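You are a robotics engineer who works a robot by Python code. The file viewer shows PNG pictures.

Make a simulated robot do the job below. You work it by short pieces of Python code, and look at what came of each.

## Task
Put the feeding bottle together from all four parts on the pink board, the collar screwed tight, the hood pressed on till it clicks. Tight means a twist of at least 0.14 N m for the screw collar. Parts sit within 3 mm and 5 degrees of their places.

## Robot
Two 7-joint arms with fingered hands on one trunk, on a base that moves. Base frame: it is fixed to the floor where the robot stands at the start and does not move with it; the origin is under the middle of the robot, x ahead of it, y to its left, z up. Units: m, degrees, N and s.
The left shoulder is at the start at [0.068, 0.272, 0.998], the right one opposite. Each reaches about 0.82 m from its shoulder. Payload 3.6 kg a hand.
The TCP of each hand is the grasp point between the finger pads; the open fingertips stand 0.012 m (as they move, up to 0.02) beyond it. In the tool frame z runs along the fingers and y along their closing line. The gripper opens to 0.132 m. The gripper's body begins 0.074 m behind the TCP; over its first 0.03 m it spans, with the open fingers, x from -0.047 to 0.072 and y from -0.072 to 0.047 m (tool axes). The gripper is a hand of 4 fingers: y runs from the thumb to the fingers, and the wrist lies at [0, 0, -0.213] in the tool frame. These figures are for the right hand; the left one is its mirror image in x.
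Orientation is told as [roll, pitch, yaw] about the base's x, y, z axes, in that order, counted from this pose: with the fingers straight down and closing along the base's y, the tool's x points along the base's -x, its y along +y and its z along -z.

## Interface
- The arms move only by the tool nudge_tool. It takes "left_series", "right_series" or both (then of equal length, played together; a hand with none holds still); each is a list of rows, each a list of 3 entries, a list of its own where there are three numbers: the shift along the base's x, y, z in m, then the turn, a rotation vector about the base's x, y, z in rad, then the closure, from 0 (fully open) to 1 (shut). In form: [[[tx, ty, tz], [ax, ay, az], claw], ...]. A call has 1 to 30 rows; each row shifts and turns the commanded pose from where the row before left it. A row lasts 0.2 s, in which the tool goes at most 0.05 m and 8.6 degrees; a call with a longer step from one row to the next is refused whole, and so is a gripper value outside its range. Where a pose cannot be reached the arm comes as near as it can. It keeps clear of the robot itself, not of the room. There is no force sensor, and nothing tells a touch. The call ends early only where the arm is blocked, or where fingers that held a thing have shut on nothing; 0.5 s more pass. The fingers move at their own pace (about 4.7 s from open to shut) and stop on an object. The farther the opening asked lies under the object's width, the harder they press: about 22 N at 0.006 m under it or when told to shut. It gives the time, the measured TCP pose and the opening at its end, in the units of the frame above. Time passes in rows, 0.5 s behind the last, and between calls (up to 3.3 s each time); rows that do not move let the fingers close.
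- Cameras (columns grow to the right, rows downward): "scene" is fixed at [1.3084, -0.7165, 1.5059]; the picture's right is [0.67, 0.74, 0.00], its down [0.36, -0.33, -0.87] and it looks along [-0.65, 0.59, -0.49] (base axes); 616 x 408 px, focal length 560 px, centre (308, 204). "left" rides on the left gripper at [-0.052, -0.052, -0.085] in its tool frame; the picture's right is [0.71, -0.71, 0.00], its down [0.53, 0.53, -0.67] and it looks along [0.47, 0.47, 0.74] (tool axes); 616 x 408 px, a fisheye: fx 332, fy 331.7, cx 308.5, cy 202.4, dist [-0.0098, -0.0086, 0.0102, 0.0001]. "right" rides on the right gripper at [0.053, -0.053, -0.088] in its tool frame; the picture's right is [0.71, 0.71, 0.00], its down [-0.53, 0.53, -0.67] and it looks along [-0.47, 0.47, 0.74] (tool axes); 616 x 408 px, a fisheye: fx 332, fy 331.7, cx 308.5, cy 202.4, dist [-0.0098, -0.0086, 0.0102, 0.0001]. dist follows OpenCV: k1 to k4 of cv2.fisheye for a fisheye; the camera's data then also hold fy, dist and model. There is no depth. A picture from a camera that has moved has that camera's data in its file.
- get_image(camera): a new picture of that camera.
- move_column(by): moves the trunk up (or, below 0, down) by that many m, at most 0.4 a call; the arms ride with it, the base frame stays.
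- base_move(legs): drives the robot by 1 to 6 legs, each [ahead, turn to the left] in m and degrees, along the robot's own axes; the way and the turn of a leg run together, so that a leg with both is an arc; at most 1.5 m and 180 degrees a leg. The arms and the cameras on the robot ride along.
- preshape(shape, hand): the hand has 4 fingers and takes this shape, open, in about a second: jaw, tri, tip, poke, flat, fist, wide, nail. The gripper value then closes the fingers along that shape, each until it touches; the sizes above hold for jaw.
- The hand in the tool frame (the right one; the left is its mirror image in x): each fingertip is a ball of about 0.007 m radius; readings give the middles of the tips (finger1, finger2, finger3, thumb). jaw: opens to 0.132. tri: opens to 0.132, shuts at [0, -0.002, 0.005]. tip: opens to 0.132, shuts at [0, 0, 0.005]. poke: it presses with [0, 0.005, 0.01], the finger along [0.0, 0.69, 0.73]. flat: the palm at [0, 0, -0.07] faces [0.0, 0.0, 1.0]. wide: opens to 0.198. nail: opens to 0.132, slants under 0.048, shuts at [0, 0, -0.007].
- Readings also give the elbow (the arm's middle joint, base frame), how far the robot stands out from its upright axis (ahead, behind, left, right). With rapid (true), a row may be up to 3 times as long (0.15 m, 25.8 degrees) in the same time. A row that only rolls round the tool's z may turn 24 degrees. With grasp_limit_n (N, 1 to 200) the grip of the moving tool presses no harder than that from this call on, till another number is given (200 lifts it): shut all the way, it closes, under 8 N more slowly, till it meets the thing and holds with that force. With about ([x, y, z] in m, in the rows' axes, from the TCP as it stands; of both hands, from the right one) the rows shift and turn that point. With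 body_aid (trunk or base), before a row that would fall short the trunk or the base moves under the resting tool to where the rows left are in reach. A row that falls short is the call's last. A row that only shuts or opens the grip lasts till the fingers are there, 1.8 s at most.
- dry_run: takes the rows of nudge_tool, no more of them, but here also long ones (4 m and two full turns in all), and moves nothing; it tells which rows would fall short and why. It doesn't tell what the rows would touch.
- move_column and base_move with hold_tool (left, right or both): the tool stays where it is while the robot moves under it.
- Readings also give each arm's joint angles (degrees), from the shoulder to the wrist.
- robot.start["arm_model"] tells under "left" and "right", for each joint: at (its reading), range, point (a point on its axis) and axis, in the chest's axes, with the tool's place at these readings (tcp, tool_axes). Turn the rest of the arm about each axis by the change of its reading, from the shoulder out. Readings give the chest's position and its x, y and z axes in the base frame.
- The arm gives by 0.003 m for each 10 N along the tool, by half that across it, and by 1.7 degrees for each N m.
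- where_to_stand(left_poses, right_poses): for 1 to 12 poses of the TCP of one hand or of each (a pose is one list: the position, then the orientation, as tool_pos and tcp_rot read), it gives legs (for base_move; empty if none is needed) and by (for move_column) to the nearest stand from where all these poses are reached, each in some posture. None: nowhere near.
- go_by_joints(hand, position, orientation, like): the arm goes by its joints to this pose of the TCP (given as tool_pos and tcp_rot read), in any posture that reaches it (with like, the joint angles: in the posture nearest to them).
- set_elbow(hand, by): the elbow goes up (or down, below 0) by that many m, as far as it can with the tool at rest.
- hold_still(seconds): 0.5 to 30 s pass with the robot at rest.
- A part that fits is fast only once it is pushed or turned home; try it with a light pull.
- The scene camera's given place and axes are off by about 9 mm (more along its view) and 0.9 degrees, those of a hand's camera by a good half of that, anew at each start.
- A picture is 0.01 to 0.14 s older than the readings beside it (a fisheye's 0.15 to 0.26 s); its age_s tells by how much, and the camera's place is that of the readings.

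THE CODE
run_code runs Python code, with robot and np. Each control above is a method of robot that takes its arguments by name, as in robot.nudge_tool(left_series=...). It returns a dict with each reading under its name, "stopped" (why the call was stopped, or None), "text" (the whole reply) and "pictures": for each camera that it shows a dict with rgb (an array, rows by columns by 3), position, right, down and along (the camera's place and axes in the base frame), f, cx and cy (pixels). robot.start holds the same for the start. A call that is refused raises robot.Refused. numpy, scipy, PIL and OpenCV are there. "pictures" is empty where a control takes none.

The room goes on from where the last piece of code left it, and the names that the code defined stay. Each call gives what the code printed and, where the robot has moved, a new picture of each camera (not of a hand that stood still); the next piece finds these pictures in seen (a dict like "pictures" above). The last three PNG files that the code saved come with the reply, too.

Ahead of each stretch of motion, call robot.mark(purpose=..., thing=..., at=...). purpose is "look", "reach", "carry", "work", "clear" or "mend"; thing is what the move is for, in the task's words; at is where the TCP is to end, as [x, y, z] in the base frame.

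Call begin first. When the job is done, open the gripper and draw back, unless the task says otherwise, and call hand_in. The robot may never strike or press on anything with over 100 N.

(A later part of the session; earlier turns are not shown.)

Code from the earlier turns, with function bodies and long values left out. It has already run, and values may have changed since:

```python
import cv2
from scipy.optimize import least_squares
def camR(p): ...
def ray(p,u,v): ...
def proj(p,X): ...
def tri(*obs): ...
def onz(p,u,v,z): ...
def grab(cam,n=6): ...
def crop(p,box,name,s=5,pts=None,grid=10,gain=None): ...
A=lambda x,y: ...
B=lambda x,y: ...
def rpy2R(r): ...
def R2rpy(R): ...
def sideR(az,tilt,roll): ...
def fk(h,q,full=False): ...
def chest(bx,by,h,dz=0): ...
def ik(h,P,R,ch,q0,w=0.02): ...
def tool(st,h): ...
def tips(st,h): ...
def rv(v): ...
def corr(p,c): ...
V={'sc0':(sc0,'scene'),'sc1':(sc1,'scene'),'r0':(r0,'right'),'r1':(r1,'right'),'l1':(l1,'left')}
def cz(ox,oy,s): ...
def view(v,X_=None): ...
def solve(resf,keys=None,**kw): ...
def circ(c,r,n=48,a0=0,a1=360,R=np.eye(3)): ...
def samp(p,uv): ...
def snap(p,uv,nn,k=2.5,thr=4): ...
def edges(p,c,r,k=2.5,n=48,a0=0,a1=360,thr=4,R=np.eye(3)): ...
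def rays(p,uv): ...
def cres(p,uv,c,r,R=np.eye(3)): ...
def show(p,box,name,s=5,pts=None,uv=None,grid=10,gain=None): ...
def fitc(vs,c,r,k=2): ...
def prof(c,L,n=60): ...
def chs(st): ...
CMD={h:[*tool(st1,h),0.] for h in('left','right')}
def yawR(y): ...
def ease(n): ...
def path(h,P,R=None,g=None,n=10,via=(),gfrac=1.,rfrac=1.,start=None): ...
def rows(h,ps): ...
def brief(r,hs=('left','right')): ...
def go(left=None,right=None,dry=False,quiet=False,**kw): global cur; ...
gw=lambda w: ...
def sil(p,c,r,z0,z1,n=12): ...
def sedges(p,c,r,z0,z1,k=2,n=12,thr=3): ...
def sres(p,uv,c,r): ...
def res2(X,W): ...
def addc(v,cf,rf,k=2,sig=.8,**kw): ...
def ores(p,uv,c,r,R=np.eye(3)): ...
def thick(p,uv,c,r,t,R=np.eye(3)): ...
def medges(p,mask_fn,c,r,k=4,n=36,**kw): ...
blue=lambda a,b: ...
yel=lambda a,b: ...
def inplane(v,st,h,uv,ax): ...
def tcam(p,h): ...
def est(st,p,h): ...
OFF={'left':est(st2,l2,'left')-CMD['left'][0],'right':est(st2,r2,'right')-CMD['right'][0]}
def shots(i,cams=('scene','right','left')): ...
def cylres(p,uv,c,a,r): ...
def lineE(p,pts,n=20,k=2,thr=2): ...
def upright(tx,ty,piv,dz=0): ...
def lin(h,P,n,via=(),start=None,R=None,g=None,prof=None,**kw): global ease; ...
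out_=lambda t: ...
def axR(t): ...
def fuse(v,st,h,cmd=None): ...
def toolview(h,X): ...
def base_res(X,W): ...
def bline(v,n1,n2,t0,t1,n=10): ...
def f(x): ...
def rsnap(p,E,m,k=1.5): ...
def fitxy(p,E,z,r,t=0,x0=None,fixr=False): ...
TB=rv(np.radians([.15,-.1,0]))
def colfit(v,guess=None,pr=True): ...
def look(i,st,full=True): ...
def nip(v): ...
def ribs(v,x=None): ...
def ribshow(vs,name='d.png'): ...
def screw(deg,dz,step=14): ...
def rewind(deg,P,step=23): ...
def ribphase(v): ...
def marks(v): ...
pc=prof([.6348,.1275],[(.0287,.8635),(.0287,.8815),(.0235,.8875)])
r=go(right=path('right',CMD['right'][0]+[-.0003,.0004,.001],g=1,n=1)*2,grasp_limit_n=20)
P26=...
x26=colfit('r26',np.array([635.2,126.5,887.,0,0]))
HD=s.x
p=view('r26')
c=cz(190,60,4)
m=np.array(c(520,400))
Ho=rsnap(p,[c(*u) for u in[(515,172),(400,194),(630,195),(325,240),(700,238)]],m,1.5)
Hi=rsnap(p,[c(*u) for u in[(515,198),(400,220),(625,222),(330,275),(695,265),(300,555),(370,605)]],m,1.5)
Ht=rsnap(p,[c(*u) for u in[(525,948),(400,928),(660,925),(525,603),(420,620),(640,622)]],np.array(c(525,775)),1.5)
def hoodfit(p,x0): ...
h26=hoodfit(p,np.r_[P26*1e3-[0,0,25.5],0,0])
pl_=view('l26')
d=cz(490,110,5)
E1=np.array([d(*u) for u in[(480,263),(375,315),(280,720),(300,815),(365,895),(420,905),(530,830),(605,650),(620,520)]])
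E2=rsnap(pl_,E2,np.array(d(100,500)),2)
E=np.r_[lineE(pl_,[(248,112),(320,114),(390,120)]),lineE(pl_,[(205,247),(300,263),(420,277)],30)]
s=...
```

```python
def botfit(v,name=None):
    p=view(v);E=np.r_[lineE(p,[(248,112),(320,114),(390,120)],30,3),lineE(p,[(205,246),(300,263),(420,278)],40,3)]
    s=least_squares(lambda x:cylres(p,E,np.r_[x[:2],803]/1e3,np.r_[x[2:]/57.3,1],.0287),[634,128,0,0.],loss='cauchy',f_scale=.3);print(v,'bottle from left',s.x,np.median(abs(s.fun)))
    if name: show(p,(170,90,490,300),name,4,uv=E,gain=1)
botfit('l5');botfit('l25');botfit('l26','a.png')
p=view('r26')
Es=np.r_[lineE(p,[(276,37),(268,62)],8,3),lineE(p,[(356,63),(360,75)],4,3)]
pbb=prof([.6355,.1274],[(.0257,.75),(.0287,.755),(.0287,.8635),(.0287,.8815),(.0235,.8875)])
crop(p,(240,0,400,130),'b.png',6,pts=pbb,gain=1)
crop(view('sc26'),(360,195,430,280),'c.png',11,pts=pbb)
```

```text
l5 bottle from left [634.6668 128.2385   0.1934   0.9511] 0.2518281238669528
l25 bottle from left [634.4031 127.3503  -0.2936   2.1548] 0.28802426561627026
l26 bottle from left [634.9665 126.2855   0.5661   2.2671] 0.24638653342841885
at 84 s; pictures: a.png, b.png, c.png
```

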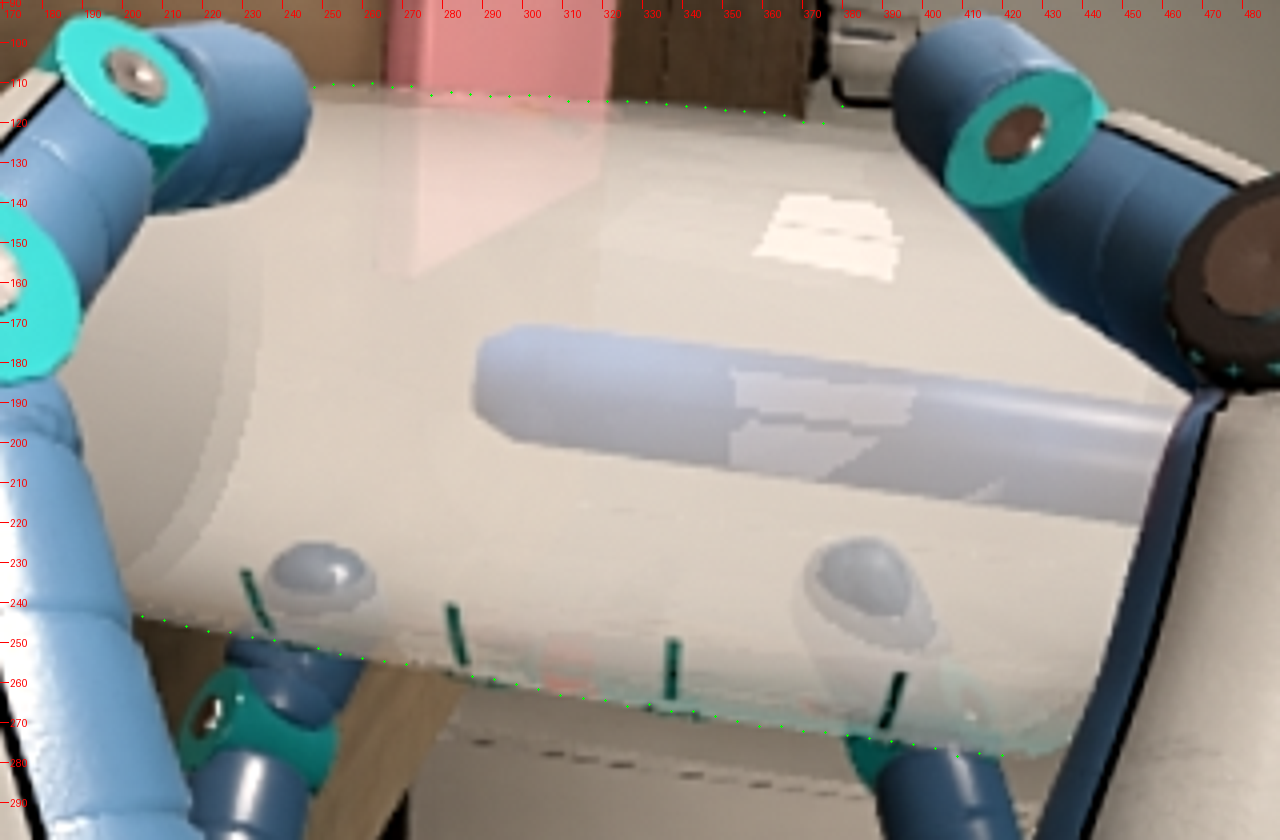

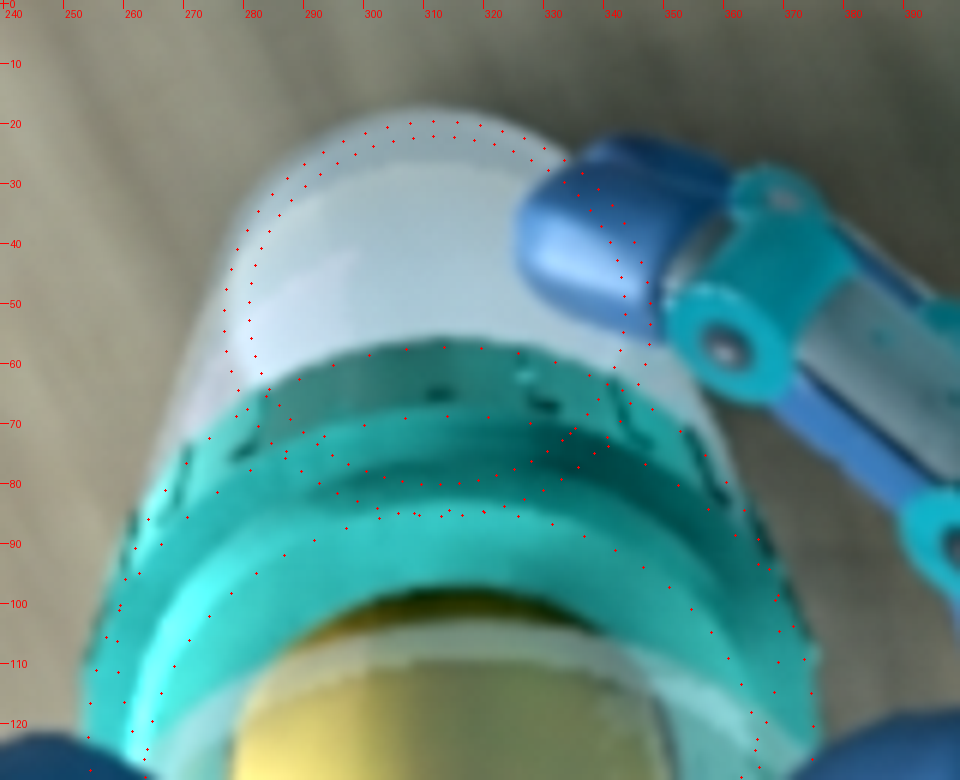

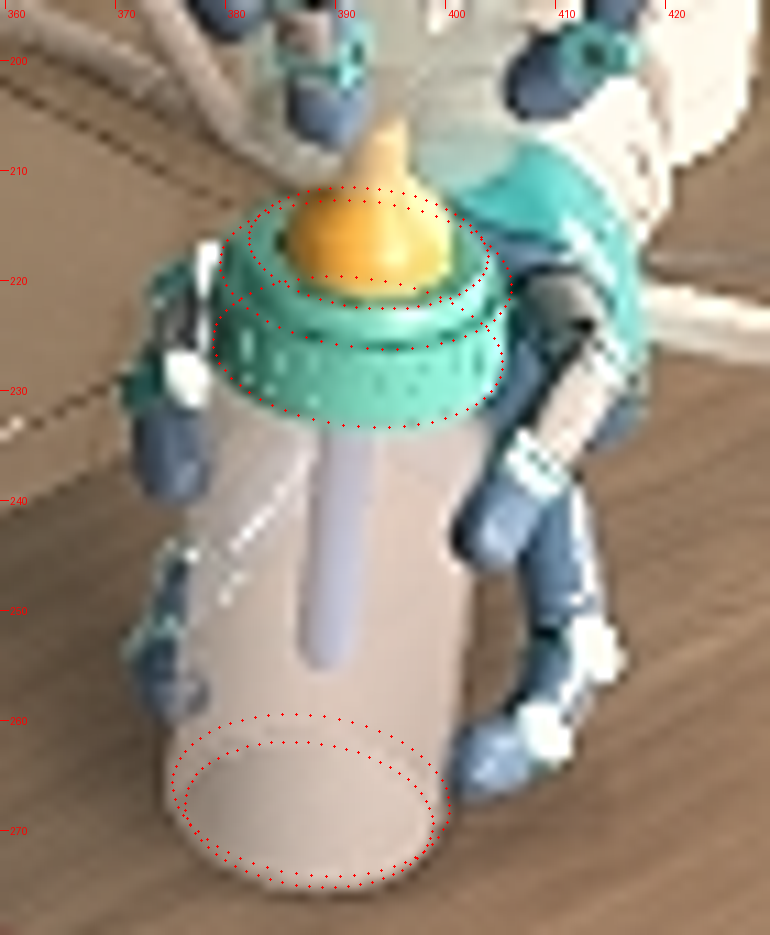

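```python
P0,Ra,_=CMD['right'];Rc=rv(np.radians([-.6,.8,0]));piv=P0-[0,0,.0255]
P1=piv+Rc@(P0-piv)+[-.0005,-.0011,0]
pr=path('right',P1+[0,0,-.026],Rc@Ra,n=5,via=[P1+[0,0,-.005]])
robot.mark(purpose='work',thing='the hood (press it on till it clicks)',at=[.635,.126,.906])
pr+=[(P1+[0,0,-z],Rc@Ra,1) for z in(.029,.032,.0345,.037,.038)]
st27=go(right=pr)
def look2(i,st):
    shots(i);v='r%s'%i;est(st,V[v][0],'right');P,R=fuse(v,st,'right',False);fuse('l%s'%i,st,'left',False)
    print('left',st['left_tool_pos'],st['left_tcp_rot'],st['left_width'])
    crop(view('sc%s'%i),(360,190,430,280),'a.png',9)
    show(view(v),(190,60,440,310),'b.png',4,uv=np.r_[Ho,Hi,Ht],gain=1)
    crop(view('l%s'%i),(490,110,616,320),'c.png',5)
look2(27,st27)
```

```text
stopped: None clock 86.4 chest [0.2055, 0.0241, 0.9689]
right [0.6361, 0.1239, 0.9049] [-0.3, 1.0, 19.7] w 0.0494 err [-0.0002 -0.0028  0.0044] [-0.17  0.14 -0.3 ] 
  q [118.8, 34.5, -83.8, 82.9, 114.9, -88.7, -20.9] elbow [0.603, -0.1594, 1.1157] 
  tips [[0.0307, -0.0009, 0.0035], [0.0, 0.0326, 0.0049], [-0.0306, -0.0004, 0.0049], [-0.0005, -0.0287, 0.0047]]
right reading [0.6361 0.1239 0.9049] camera [0.6363 0.1253 0.9049] cmd [0.6363 0.1267 0.9005] rot [-0.1   0.05 -0.24]
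left [0.6323, 0.1286, 0.8029] [-73.5, 43.2, 36.5] 0.0755
at 86 s; pictures: scene, right, a.png, b.png, c.png
```

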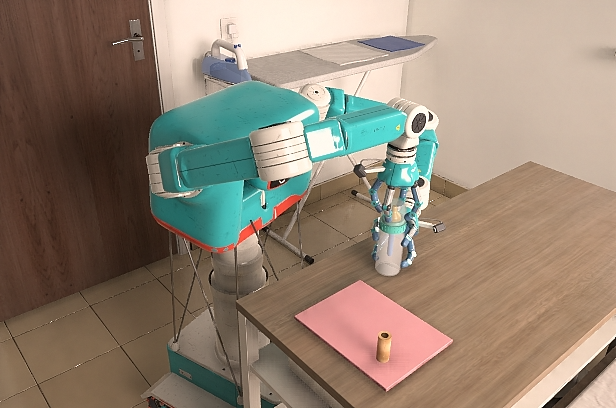

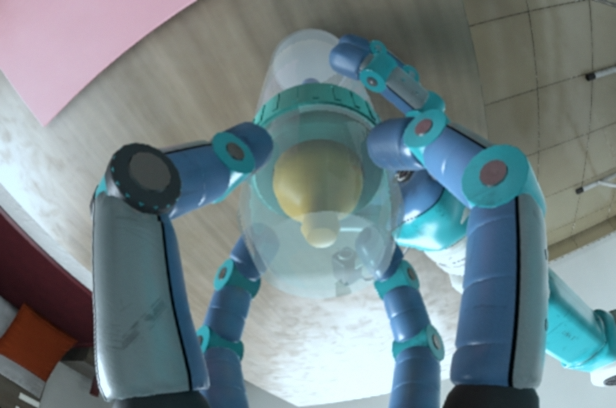

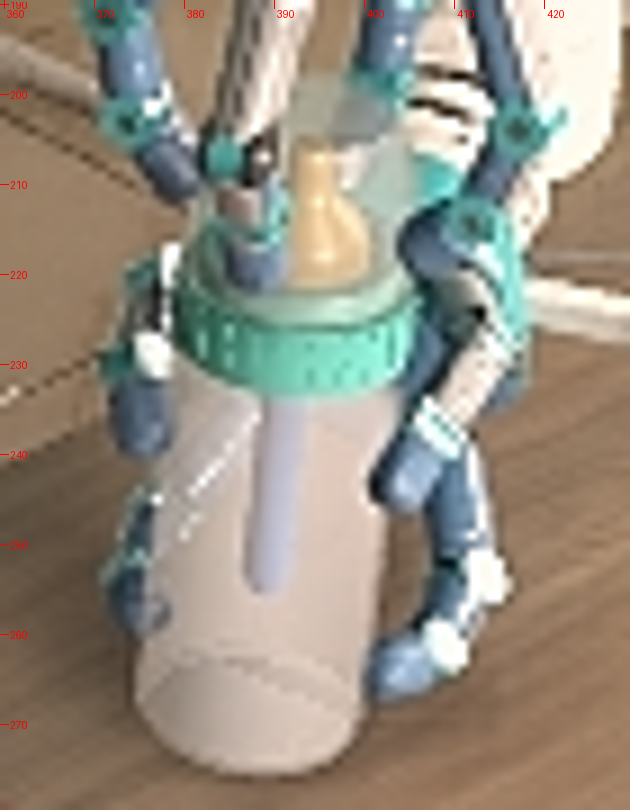

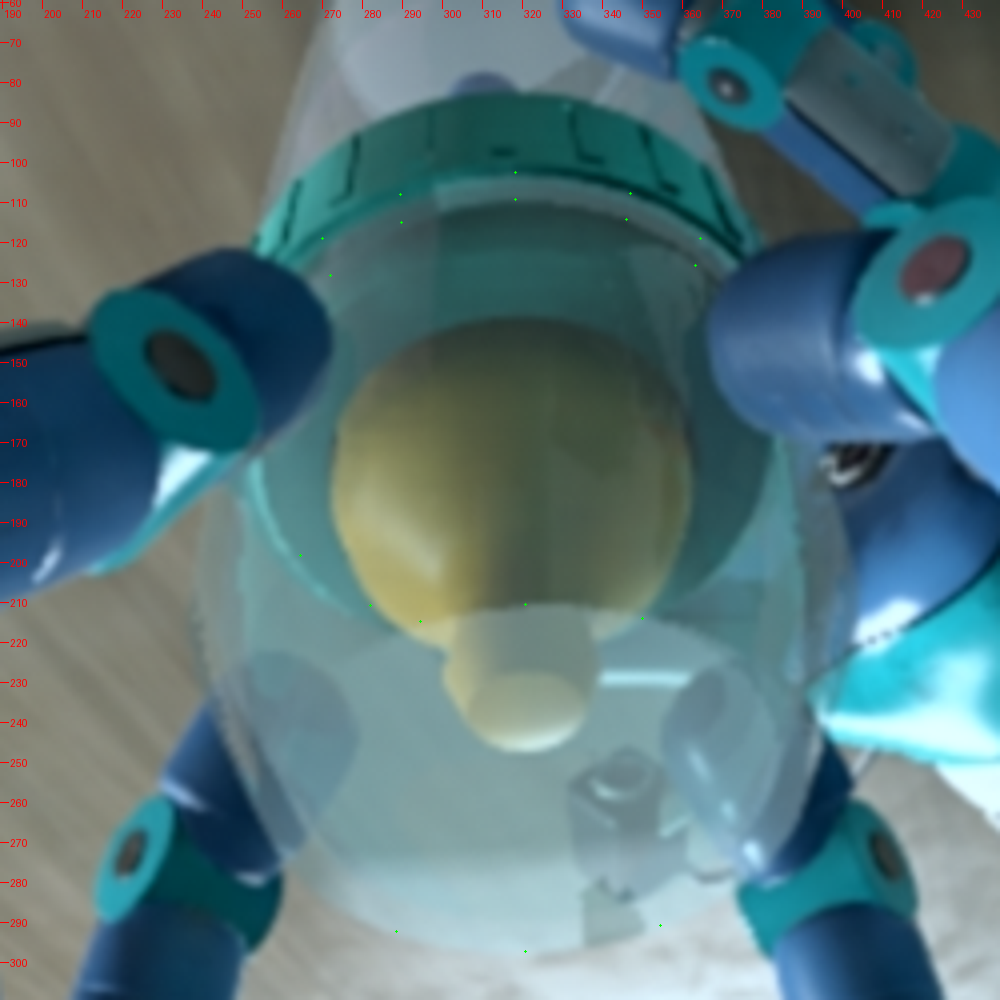

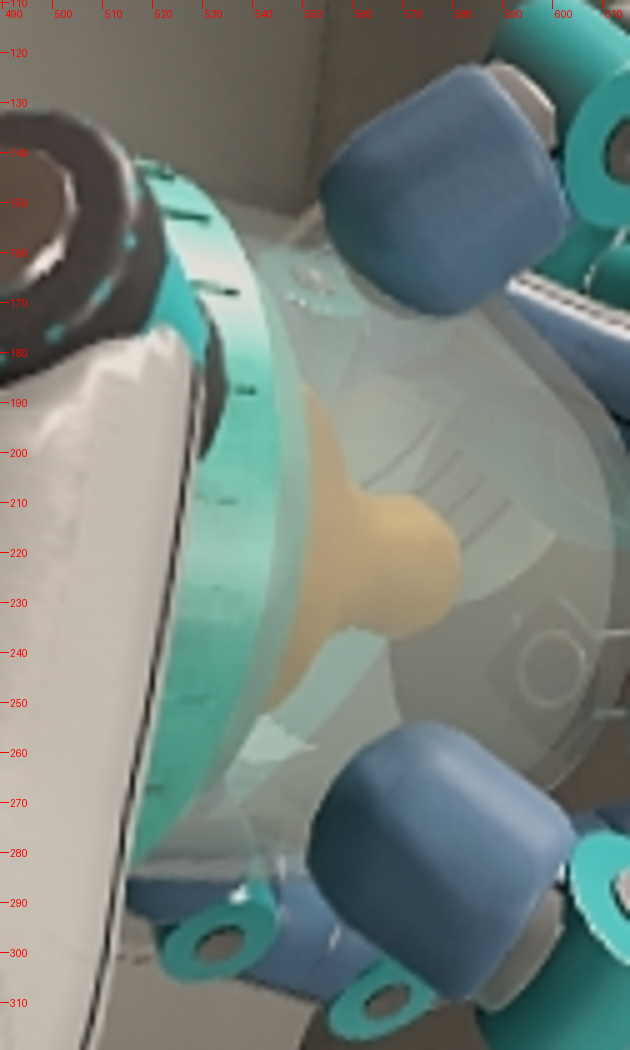

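```python
st28=go(right=path('right',CMD['right'][0]+[0,0,-.005],n=3))
look2(28,st28)
def shift(va,vb,box):
    a,b=[np.asarray(V[v][0]['rgb'],np.float32).mean(2) for v in(va,vb)];t=a[box[1]:box[3],box[0]:box[2]];m=12
    s=b[box[1]-m:box[3]+m,box[0]-m:box[2]+m];up=lambda z:cv2.resize(z,None,fx=5,fy=5,interpolation=cv2.INTER_CUBIC)
    r=cv2.matchTemplate(up(s),up(t),cv2.TM_CCOEFF_NORMED);_,q,_,l=cv2.minMaxLoc(r);return round(l[0]/5-m,1),round(l[1]/5-m,1),round(q,2)
def rel(a,b): print('nipple',shift('r%s'%a,'r%s'%b,(302,224,340,252)),'collar band',shift('r%s'%a,'r%s'%b,(290,78,345,99)),'hood top',shift('r%s'%a,'r%s'%b,(295,288,335,303)),'bottle in left',shift('l%s'%a,'l%s'%b,(275,165,345,270)))
rel(27,28)
```

```text
stopped: None clock 87.5 chest [0.2071, 0.0252, 0.9692]
right [0.6359, 0.1253, 0.9039] [-0.2, 0.7, 19.7] w 0.0497 err [-0.0004 -0.0014  0.0084] [ 0.02 -0.11 -0.3 ] 
  q [119.3, 34.5, -84.9, 83.0, 115.5, -87.8, -21.1] elbow [0.6018, -0.1618, 1.1203] 
  tips [[0.0307, -0.0009, 0.0035], [0.0003, 0.0307, 0.0033], [-0.0306, -0.0004, 0.0049], [0.0001, -0.0289, 0.0035]]
right reading [0.6359 0.1253 0.9039] camera [0.6366 0.126  0.904 ] cmd [0.6363 0.1267 0.8955] rot [ 0.06 -0.18 -0.28]
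left [0.6321, 0.1288, 0.8028] [-73.4, 43.1, 36.5] 0.0755
nipple (-0.2, 1.0, 0.99) collar band (0.2, 0.0, 0.99) hood top (0.0, 0.0, 0.94) bottle in left (0.0, 0.0, 1.0)
at 87 s; pictures: scene, a.png, b.png, c.png
```

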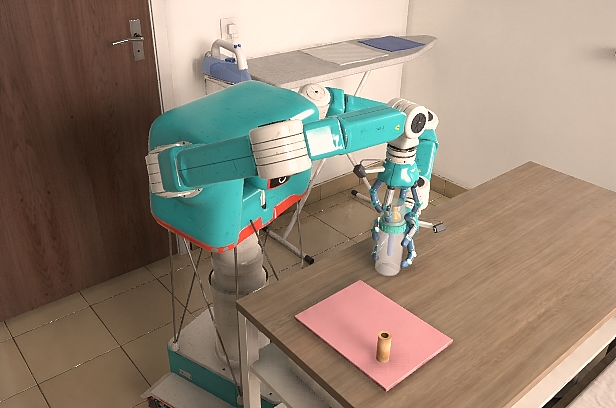

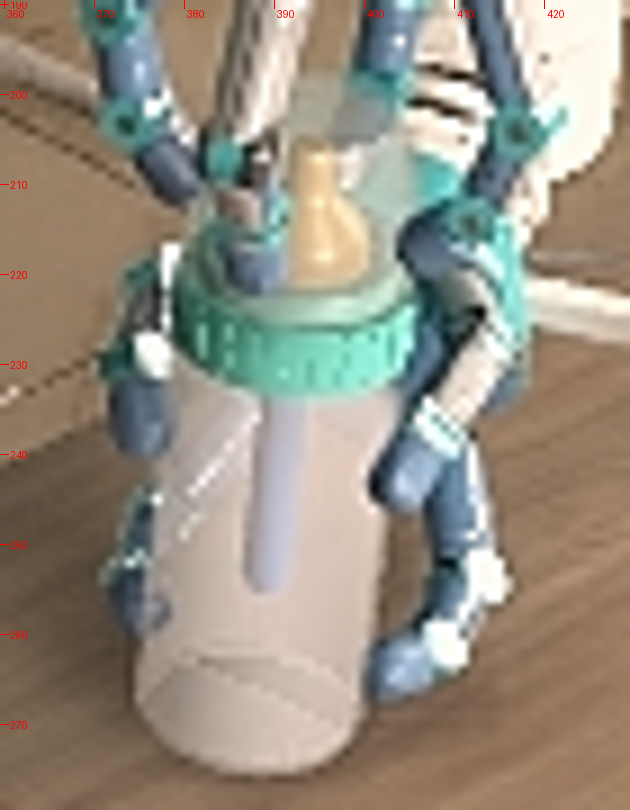

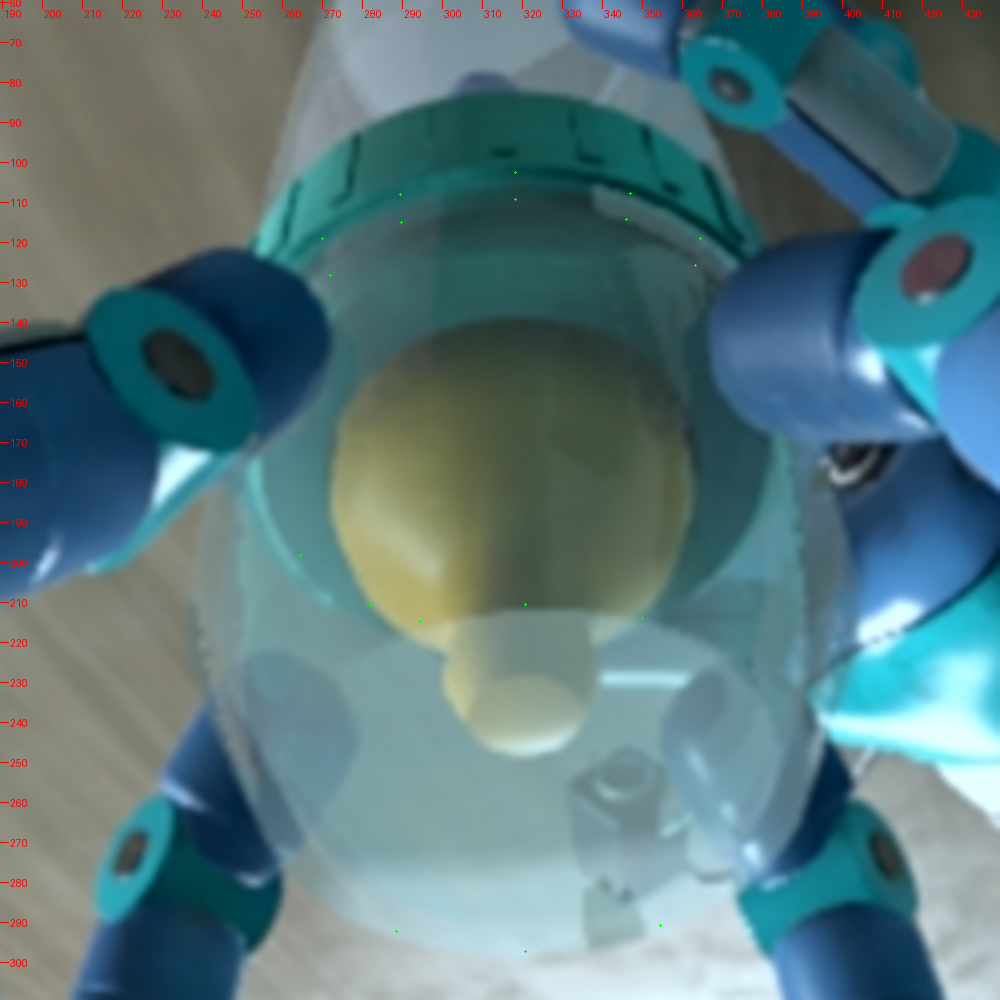

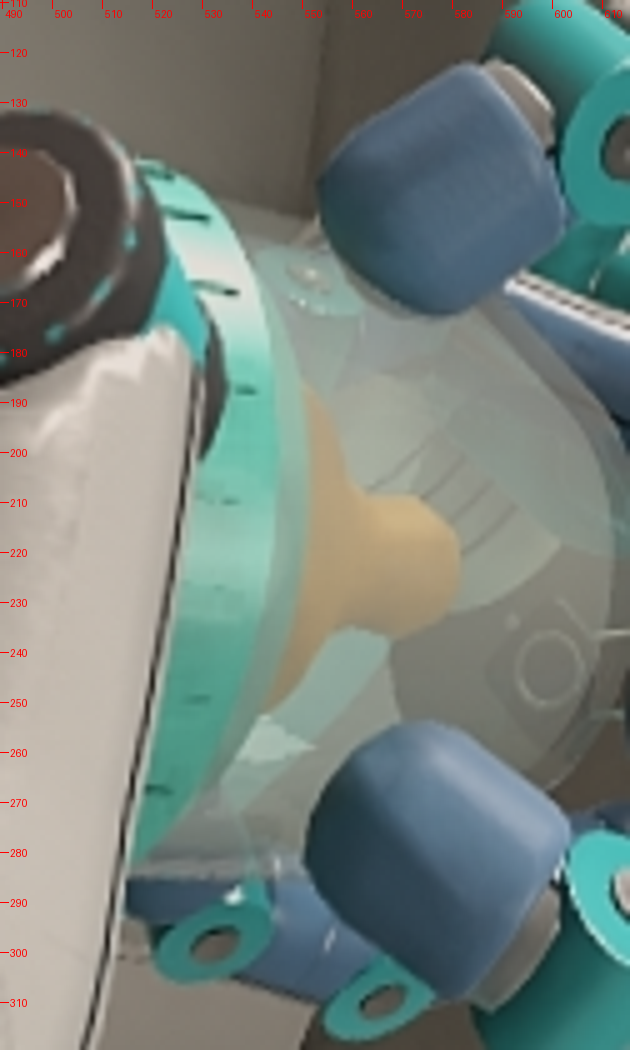

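```python
robot.mark(purpose='work',thing='the hood (check it with a light pull)',at=[.636,.1255,.906])
P=CMD['right'][0].copy();P[2]=.9055
st29=go(right=path('right',P,n=4))
look2(29,st29);rel(27,29);rel(28,29)
print('left cam background',shift('l28','l29',(330,14,460,100)),'right cam background',shift('r28','r29',(14,60,140,135)))
```

```text
stopped: None clock 88.8 chest [0.2079, 0.0249, 0.9691]
right [0.6349, 0.1267, 0.9048] [-0.5, 1.0, 19.7] w 0.0496 err [-0.0014  0.     -0.0007] [-0.36  0.07 -0.29] 
  q [119.5, 34.5, -84.6, 82.8, 115.7, -88.4, -21.1] elbow [0.6045, -0.1595, 1.1195] 
  tips [[0.0307, -0.0009, 0.0035], [0.0003, 0.0307, 0.0033], [-0.0306, -0.0004, 0.0049], [0.0001, -0.0289, 0.0035]]
right reading [0.6349 0.1267 0.9048] camera [0.6361 0.1258 0.9062] cmd [0.6363 0.1267 0.9055] rot [-0.21  0.01 -0.24]
left [0.633, 0.1279, 0.8037] [-73.6, 43.3, 36.5] 0.0755
nipple (-0.2, -1.0, 1.0) collar band (-0.8, -0.2, 0.98) hood top (-0.4, -0.2, 0.97) bottle in left (0.0, 0.0, 1.0)
nipple (0.0, -1.8, 0.99) collar band (-1.0, -0.2, 0.98) hood top (-0.4, -0.2, 0.87) bottle in left (0.0, 0.0, 1.0)
left cam background (-0.4, -0.4, 0.98) right cam background (1.2, 0.4, 1.0)
at 89 s; pictures: scene, a.png, b.png, c.png
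```

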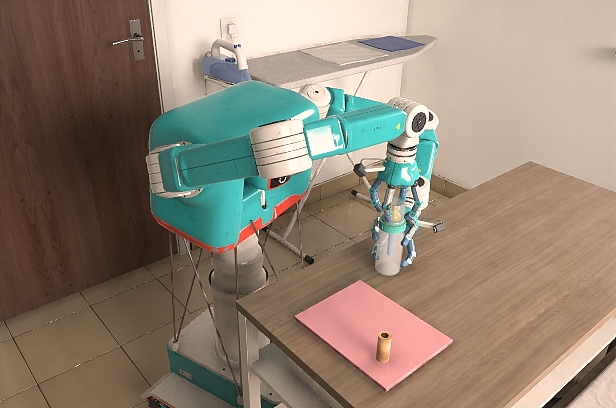

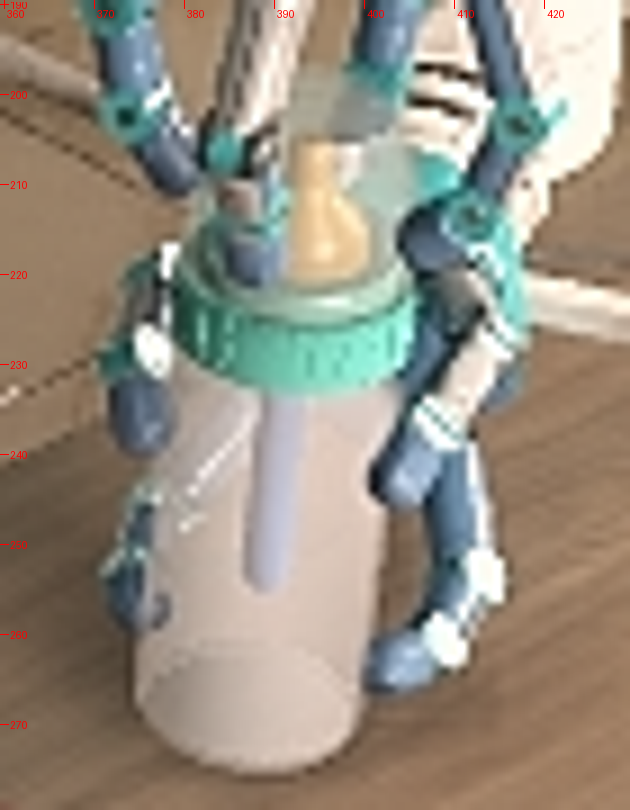

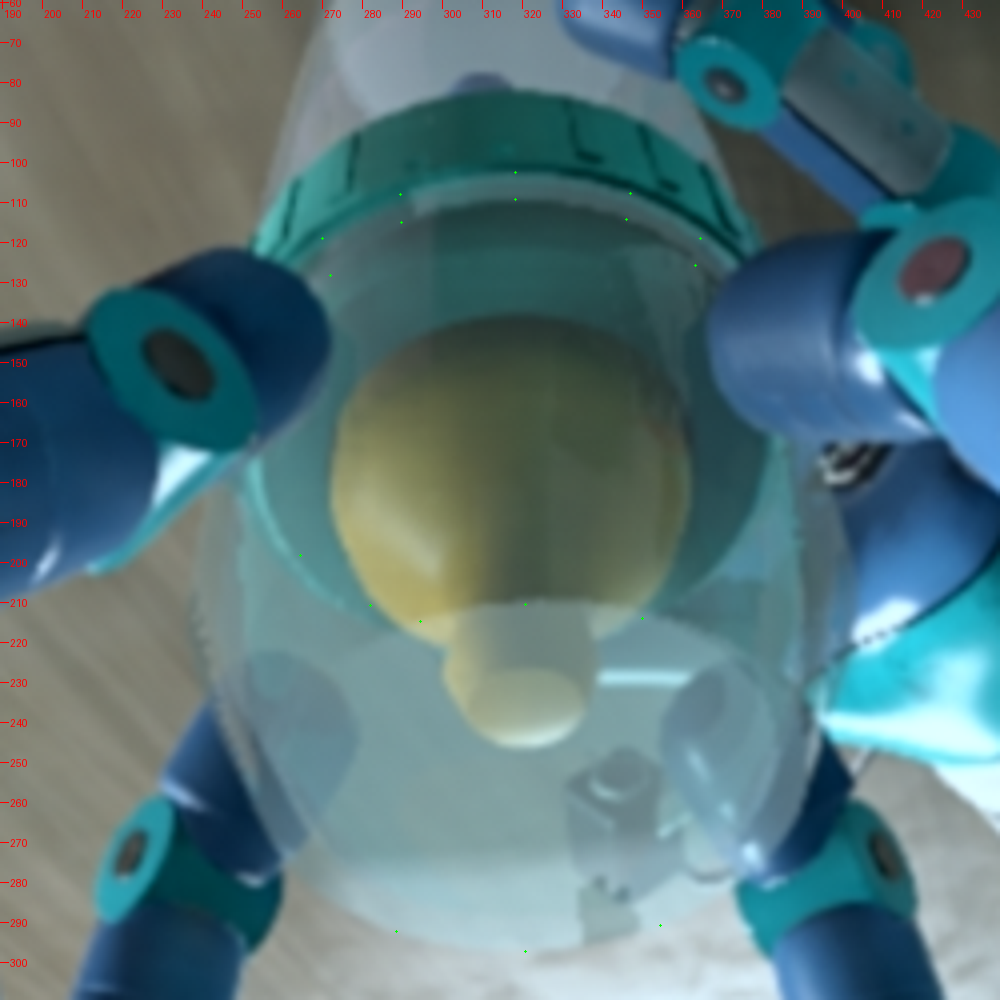

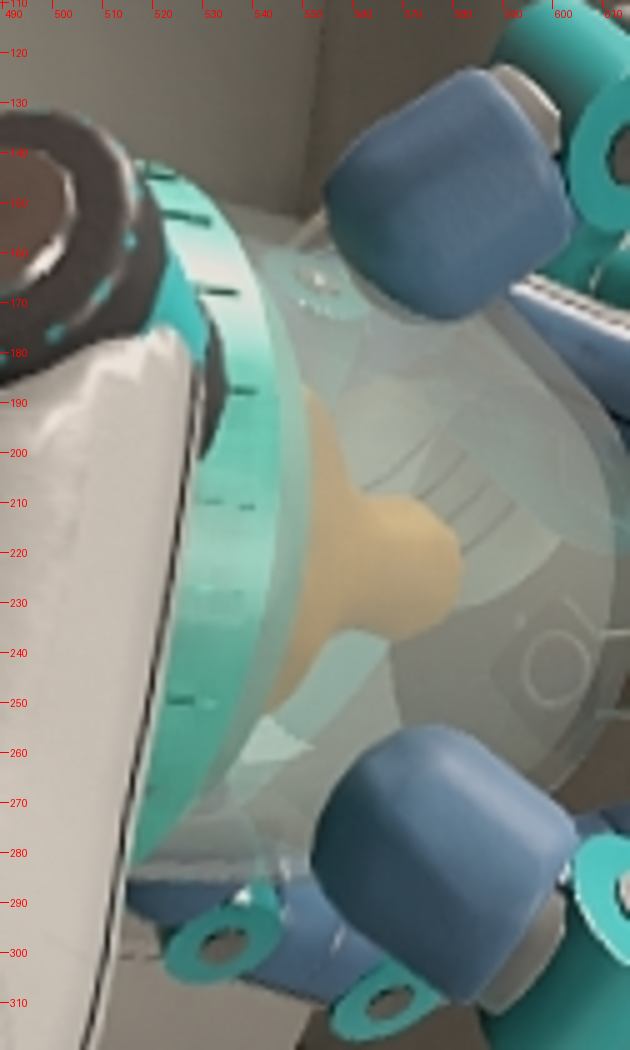

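```python
st30=go(right=path('right',CMD['right'][0]+[0,0,.0015],n=2))
look2(30,st30);rel(29,30)
print('scene: bottle base',shift('sc28','sc30',(378,250,400,278)),'collar',shift('sc28','sc30',(381,225,402,236)),'right hand',shift('sc28','sc30',(385,150,420,190)))
```

```text
stopped: None clock 89.7 chest [0.2079, 0.0249, 0.9691]
right [0.6346, 0.1268, 0.9053] [-0.5, 0.9, 19.7] w 0.0496 err [-0.0017  0.0001 -0.0017] [-0.33 -0.02 -0.29] 
  q [119.5, 34.5, -84.6, 82.9, 115.7, -88.4, -21.1] elbow [0.5994, -0.1602, 1.1217] 
  tips [[0.0307, -0.0009, 0.0035], [0.0003, 0.0307, 0.0033], [-0.0306, -0.0004, 0.0049], [0.0001, -0.0289, 0.0035]]
right reading [0.6346 0.1268 0.9053] camera [0.6359 0.1259 0.9067] cmd [0.6363 0.1267 0.907 ] rot [-0.21 -0.02 -0.24]
left [0.633, 0.128, 0.8039] [-73.6, 43.2, 36.5] 0.0755
nipple (0.0, -0.2, 1.0) collar band (-0.2, 0.0, 1.0) hood top (-0.6, -0.2, 0.98) bottle in left (0.2, 0.0, 1.0)
scene: bottle base (0.0, -0.4, 0.98) collar (0.0, -0.8, 0.94) right hand (0.2, -1.0, 0.95)
at 90 s; pictures: scene, a.png, b.png, c.png
```

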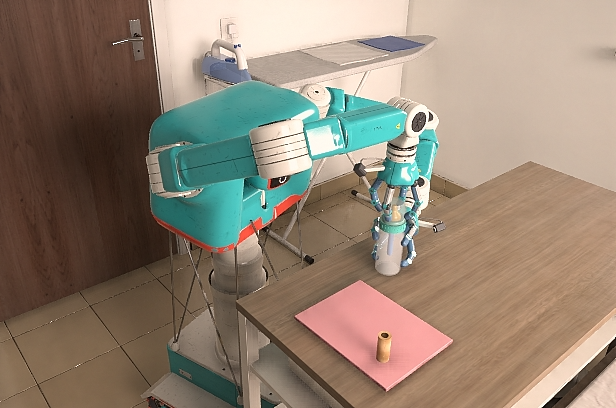

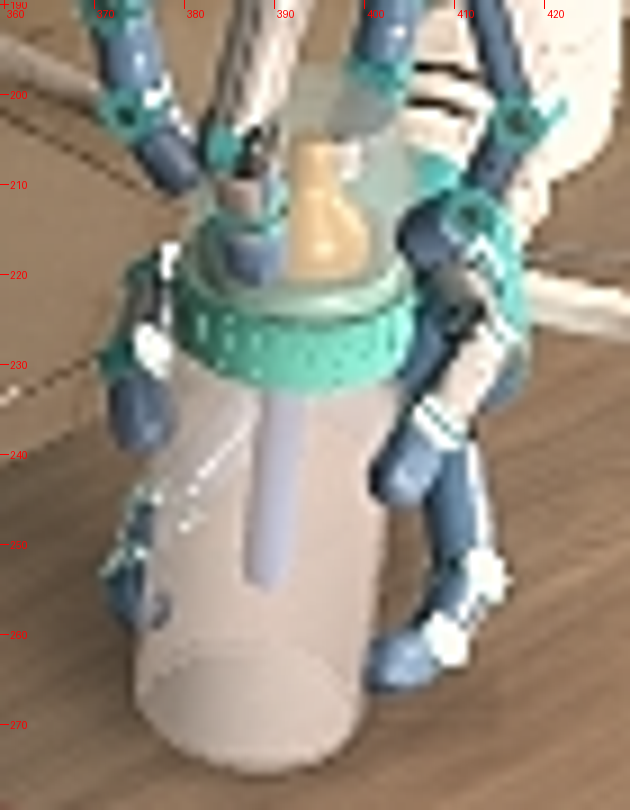

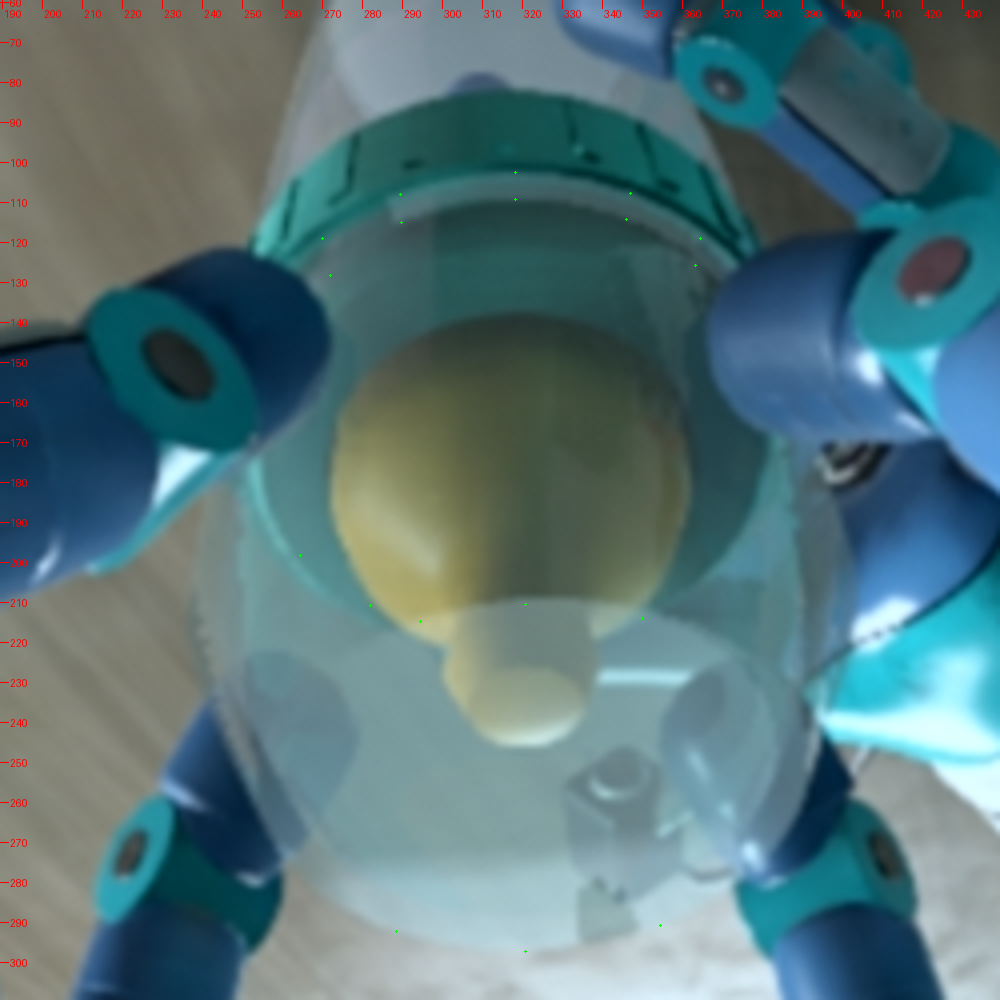

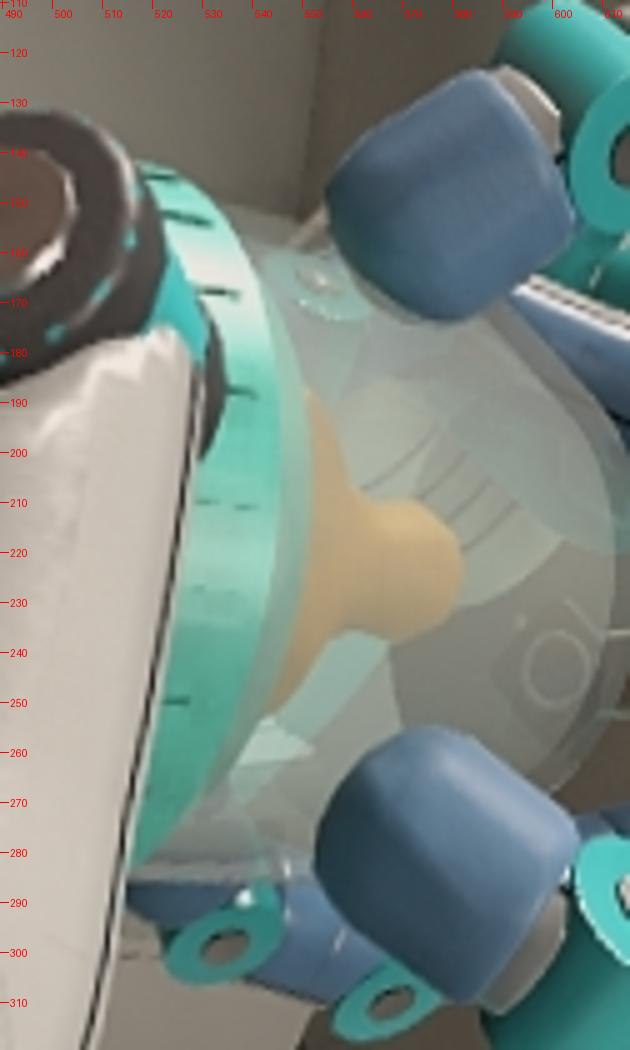

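```python
robot.mark(purpose='clear',thing='the assembled feeding bottle',at=[.636,.126,.904])
P=CMD['right'][0].copy();P[2]=.9022
pr=path('right',P,n=2);pr+= [pr[-1]]*6
Pl,Rl,_=CMD['left']
pl=[(Pl,Rl,1.)]*2+[(Pl,Rl,gw(.108))]*6
r=go(pl,pr)
if r['left_width']>.1:
    Pe=Pl-Rl[:,2]*.10+[0,0,.035]
    pl=path('left',Pe,n=13,via=[Pl-Rl[:,2]*.05])
    pr=[(P,CMD['right'][1],gw(.078))]*5
    pr+=path('right',P+[-.01,-.05,.115],n=8,via=[P+[0,0,.07],P+[0,0,.10]],start=pr[-1])
    robot.mark(purpose='clear',thing='the assembled feeding bottle',at=list(P+[-.01,-.05,.115]))
    st31=go(pl,pr)
    shots(31);fuse('l31',st31,'left',False);fuse('r31',st31,'right',False)
    crop(view('sc31'),(355,185,430,285),'a.png',9)
    crop(view('l31'),(170,0,470,190),'b.png',4,gain=1)
    print('stand',shift('sc5','sc31',(374,330,394,364)),'board',shift('sc0','sc31',(435,330,462,352)))
```

```text
stopped: None clock 93.0 chest [0.2077, 0.0248, 0.9691]
left [0.6331, 0.1278, 0.8032] [-73.6, 43.1, 36.3] w 0.1076 err [-0.0023 -0.0023  0.0034] [-0.12 -0.08 -0.19] 
  q [73.2, 50.9, -77.6, 107.9, -16.1, 8.3, -46.3] elbow [0.3659, 0.5349, 0.9165] 
  tips [[-0.0608, 0.0003, 0.005], [-0.0001, 0.0612, 0.0056], [0.0605, -0.0005, 0.005], [-0.0001, -0.0616, 0.0051]]
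right [0.6365, 0.1266, 0.9054] [-0.4, 0.9, 19.6] w 0.0496 err [ 0.0002 -0.0001  0.0032] [-0.23  0.01 -0.39] 
  q [119.3, 34.4, -84.6, 82.9, 115.5, -88.2, -21.1] elbow [0.6068, -0.1607, 1.1206] 
  tips [[0.0307, -0.0009, 0.0035], [0.0003, 0.0307, 0.0033], [-0.0303, 0.0008, 0.0043], [0.0001, -0.0289, 0.0035]]
stopped: None clock 96.1 chest [0.2078, 0.025, 0.9689]
left [0.5914, 0.2167, 0.859] [-73.6, 43.1, 36.3] w 0.1076 err [-0.0025 -0.002   0.0034] [-0.12 -0.08 -0.19] 
  q [71.0, 70.4, -71.1, 117.9, -13.4, 18.0, -43.6] elbow [0.285, 0.5903, 0.9606] 
  tips [[-0.0608, 0.0003, 0.005], [-0.0001, 0.0612, 0.0056], [0.0605, -0.0005, 0.005], [-0.0001, -0.0616, 0.0051]]
right [0.625, 0.0764, 1.0169] [-0.2, 1.1, 19.7] w 0.0764 err [-0.0013 -0.0003 -0.0003] [-0.11  0.27 -0.3 ] 
  q [127.1, 43.0, -78.6, 82.3, 122.8, -100.7, -23.2] elbow [0.586, -0.2023, 1.1646] 
  tips [[0.0443, -0.0002, 0.0043], [-0.0003, 0.0448, 0.0053], [-0.0447, 0.0001, 0.0056], [-0.0007, -0.0451, 0.0052]]
stand (0.0, 0.0, 0.95) board (0.0, 0.0, 1.0)
at 96 s; pictures: scene, right, left, a.png, b.png
```

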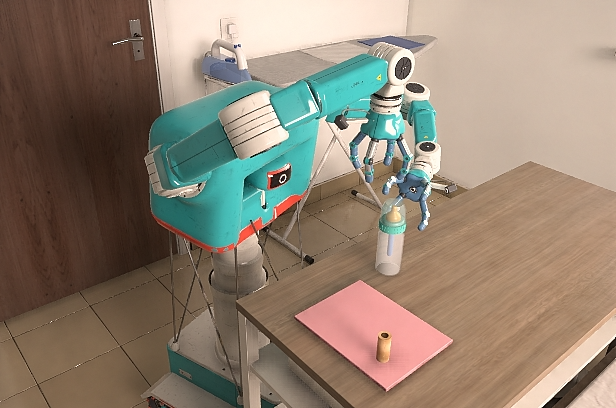

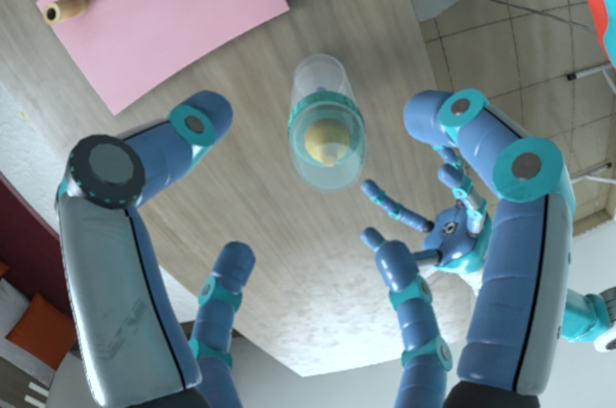

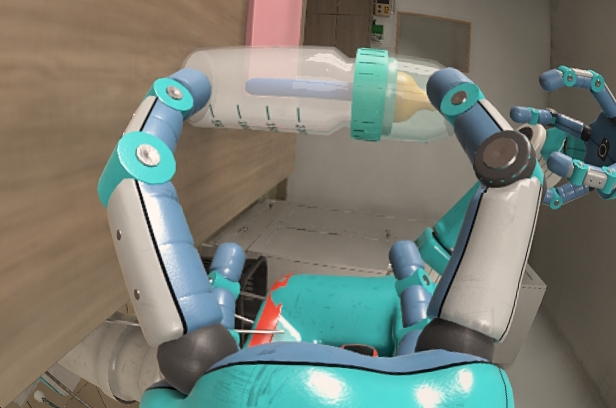

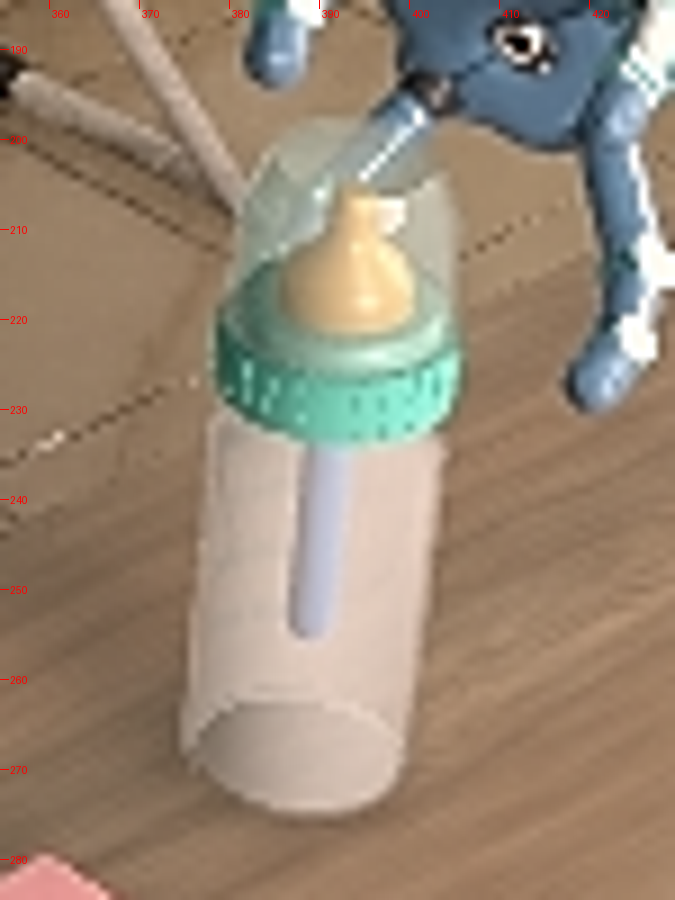

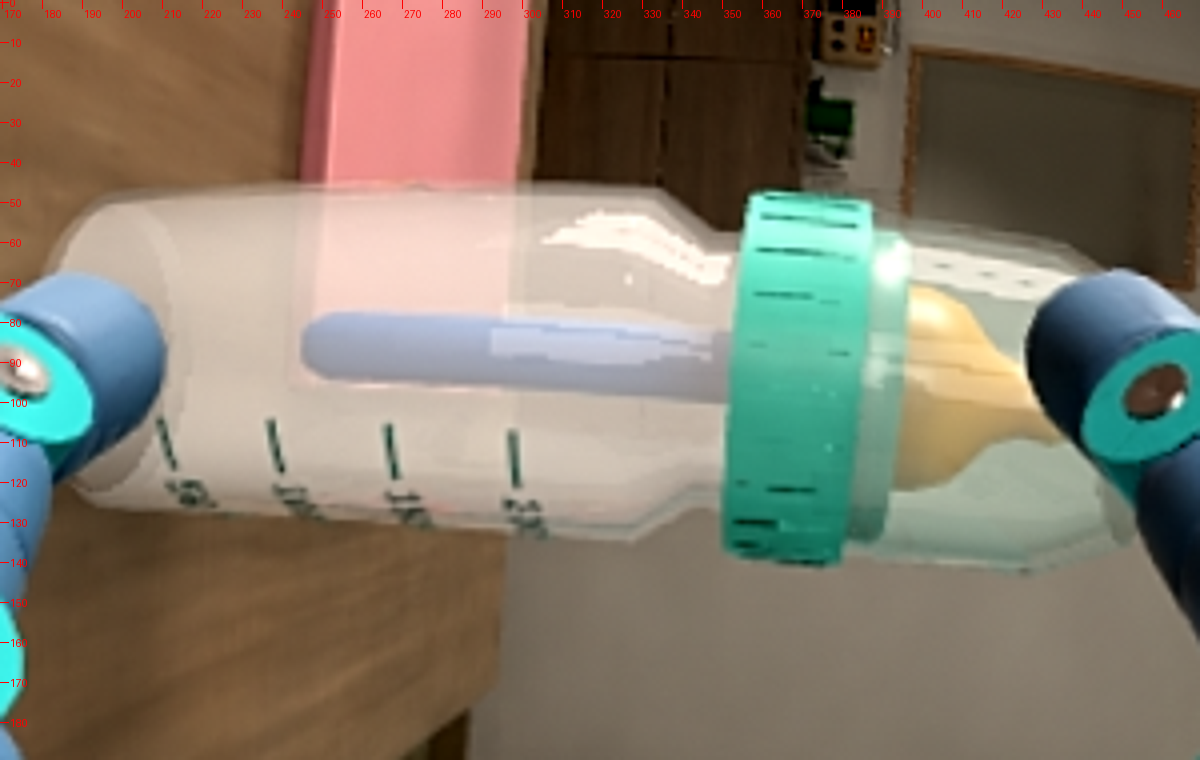

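Request:
hand_in()

```text
Handed in.
```

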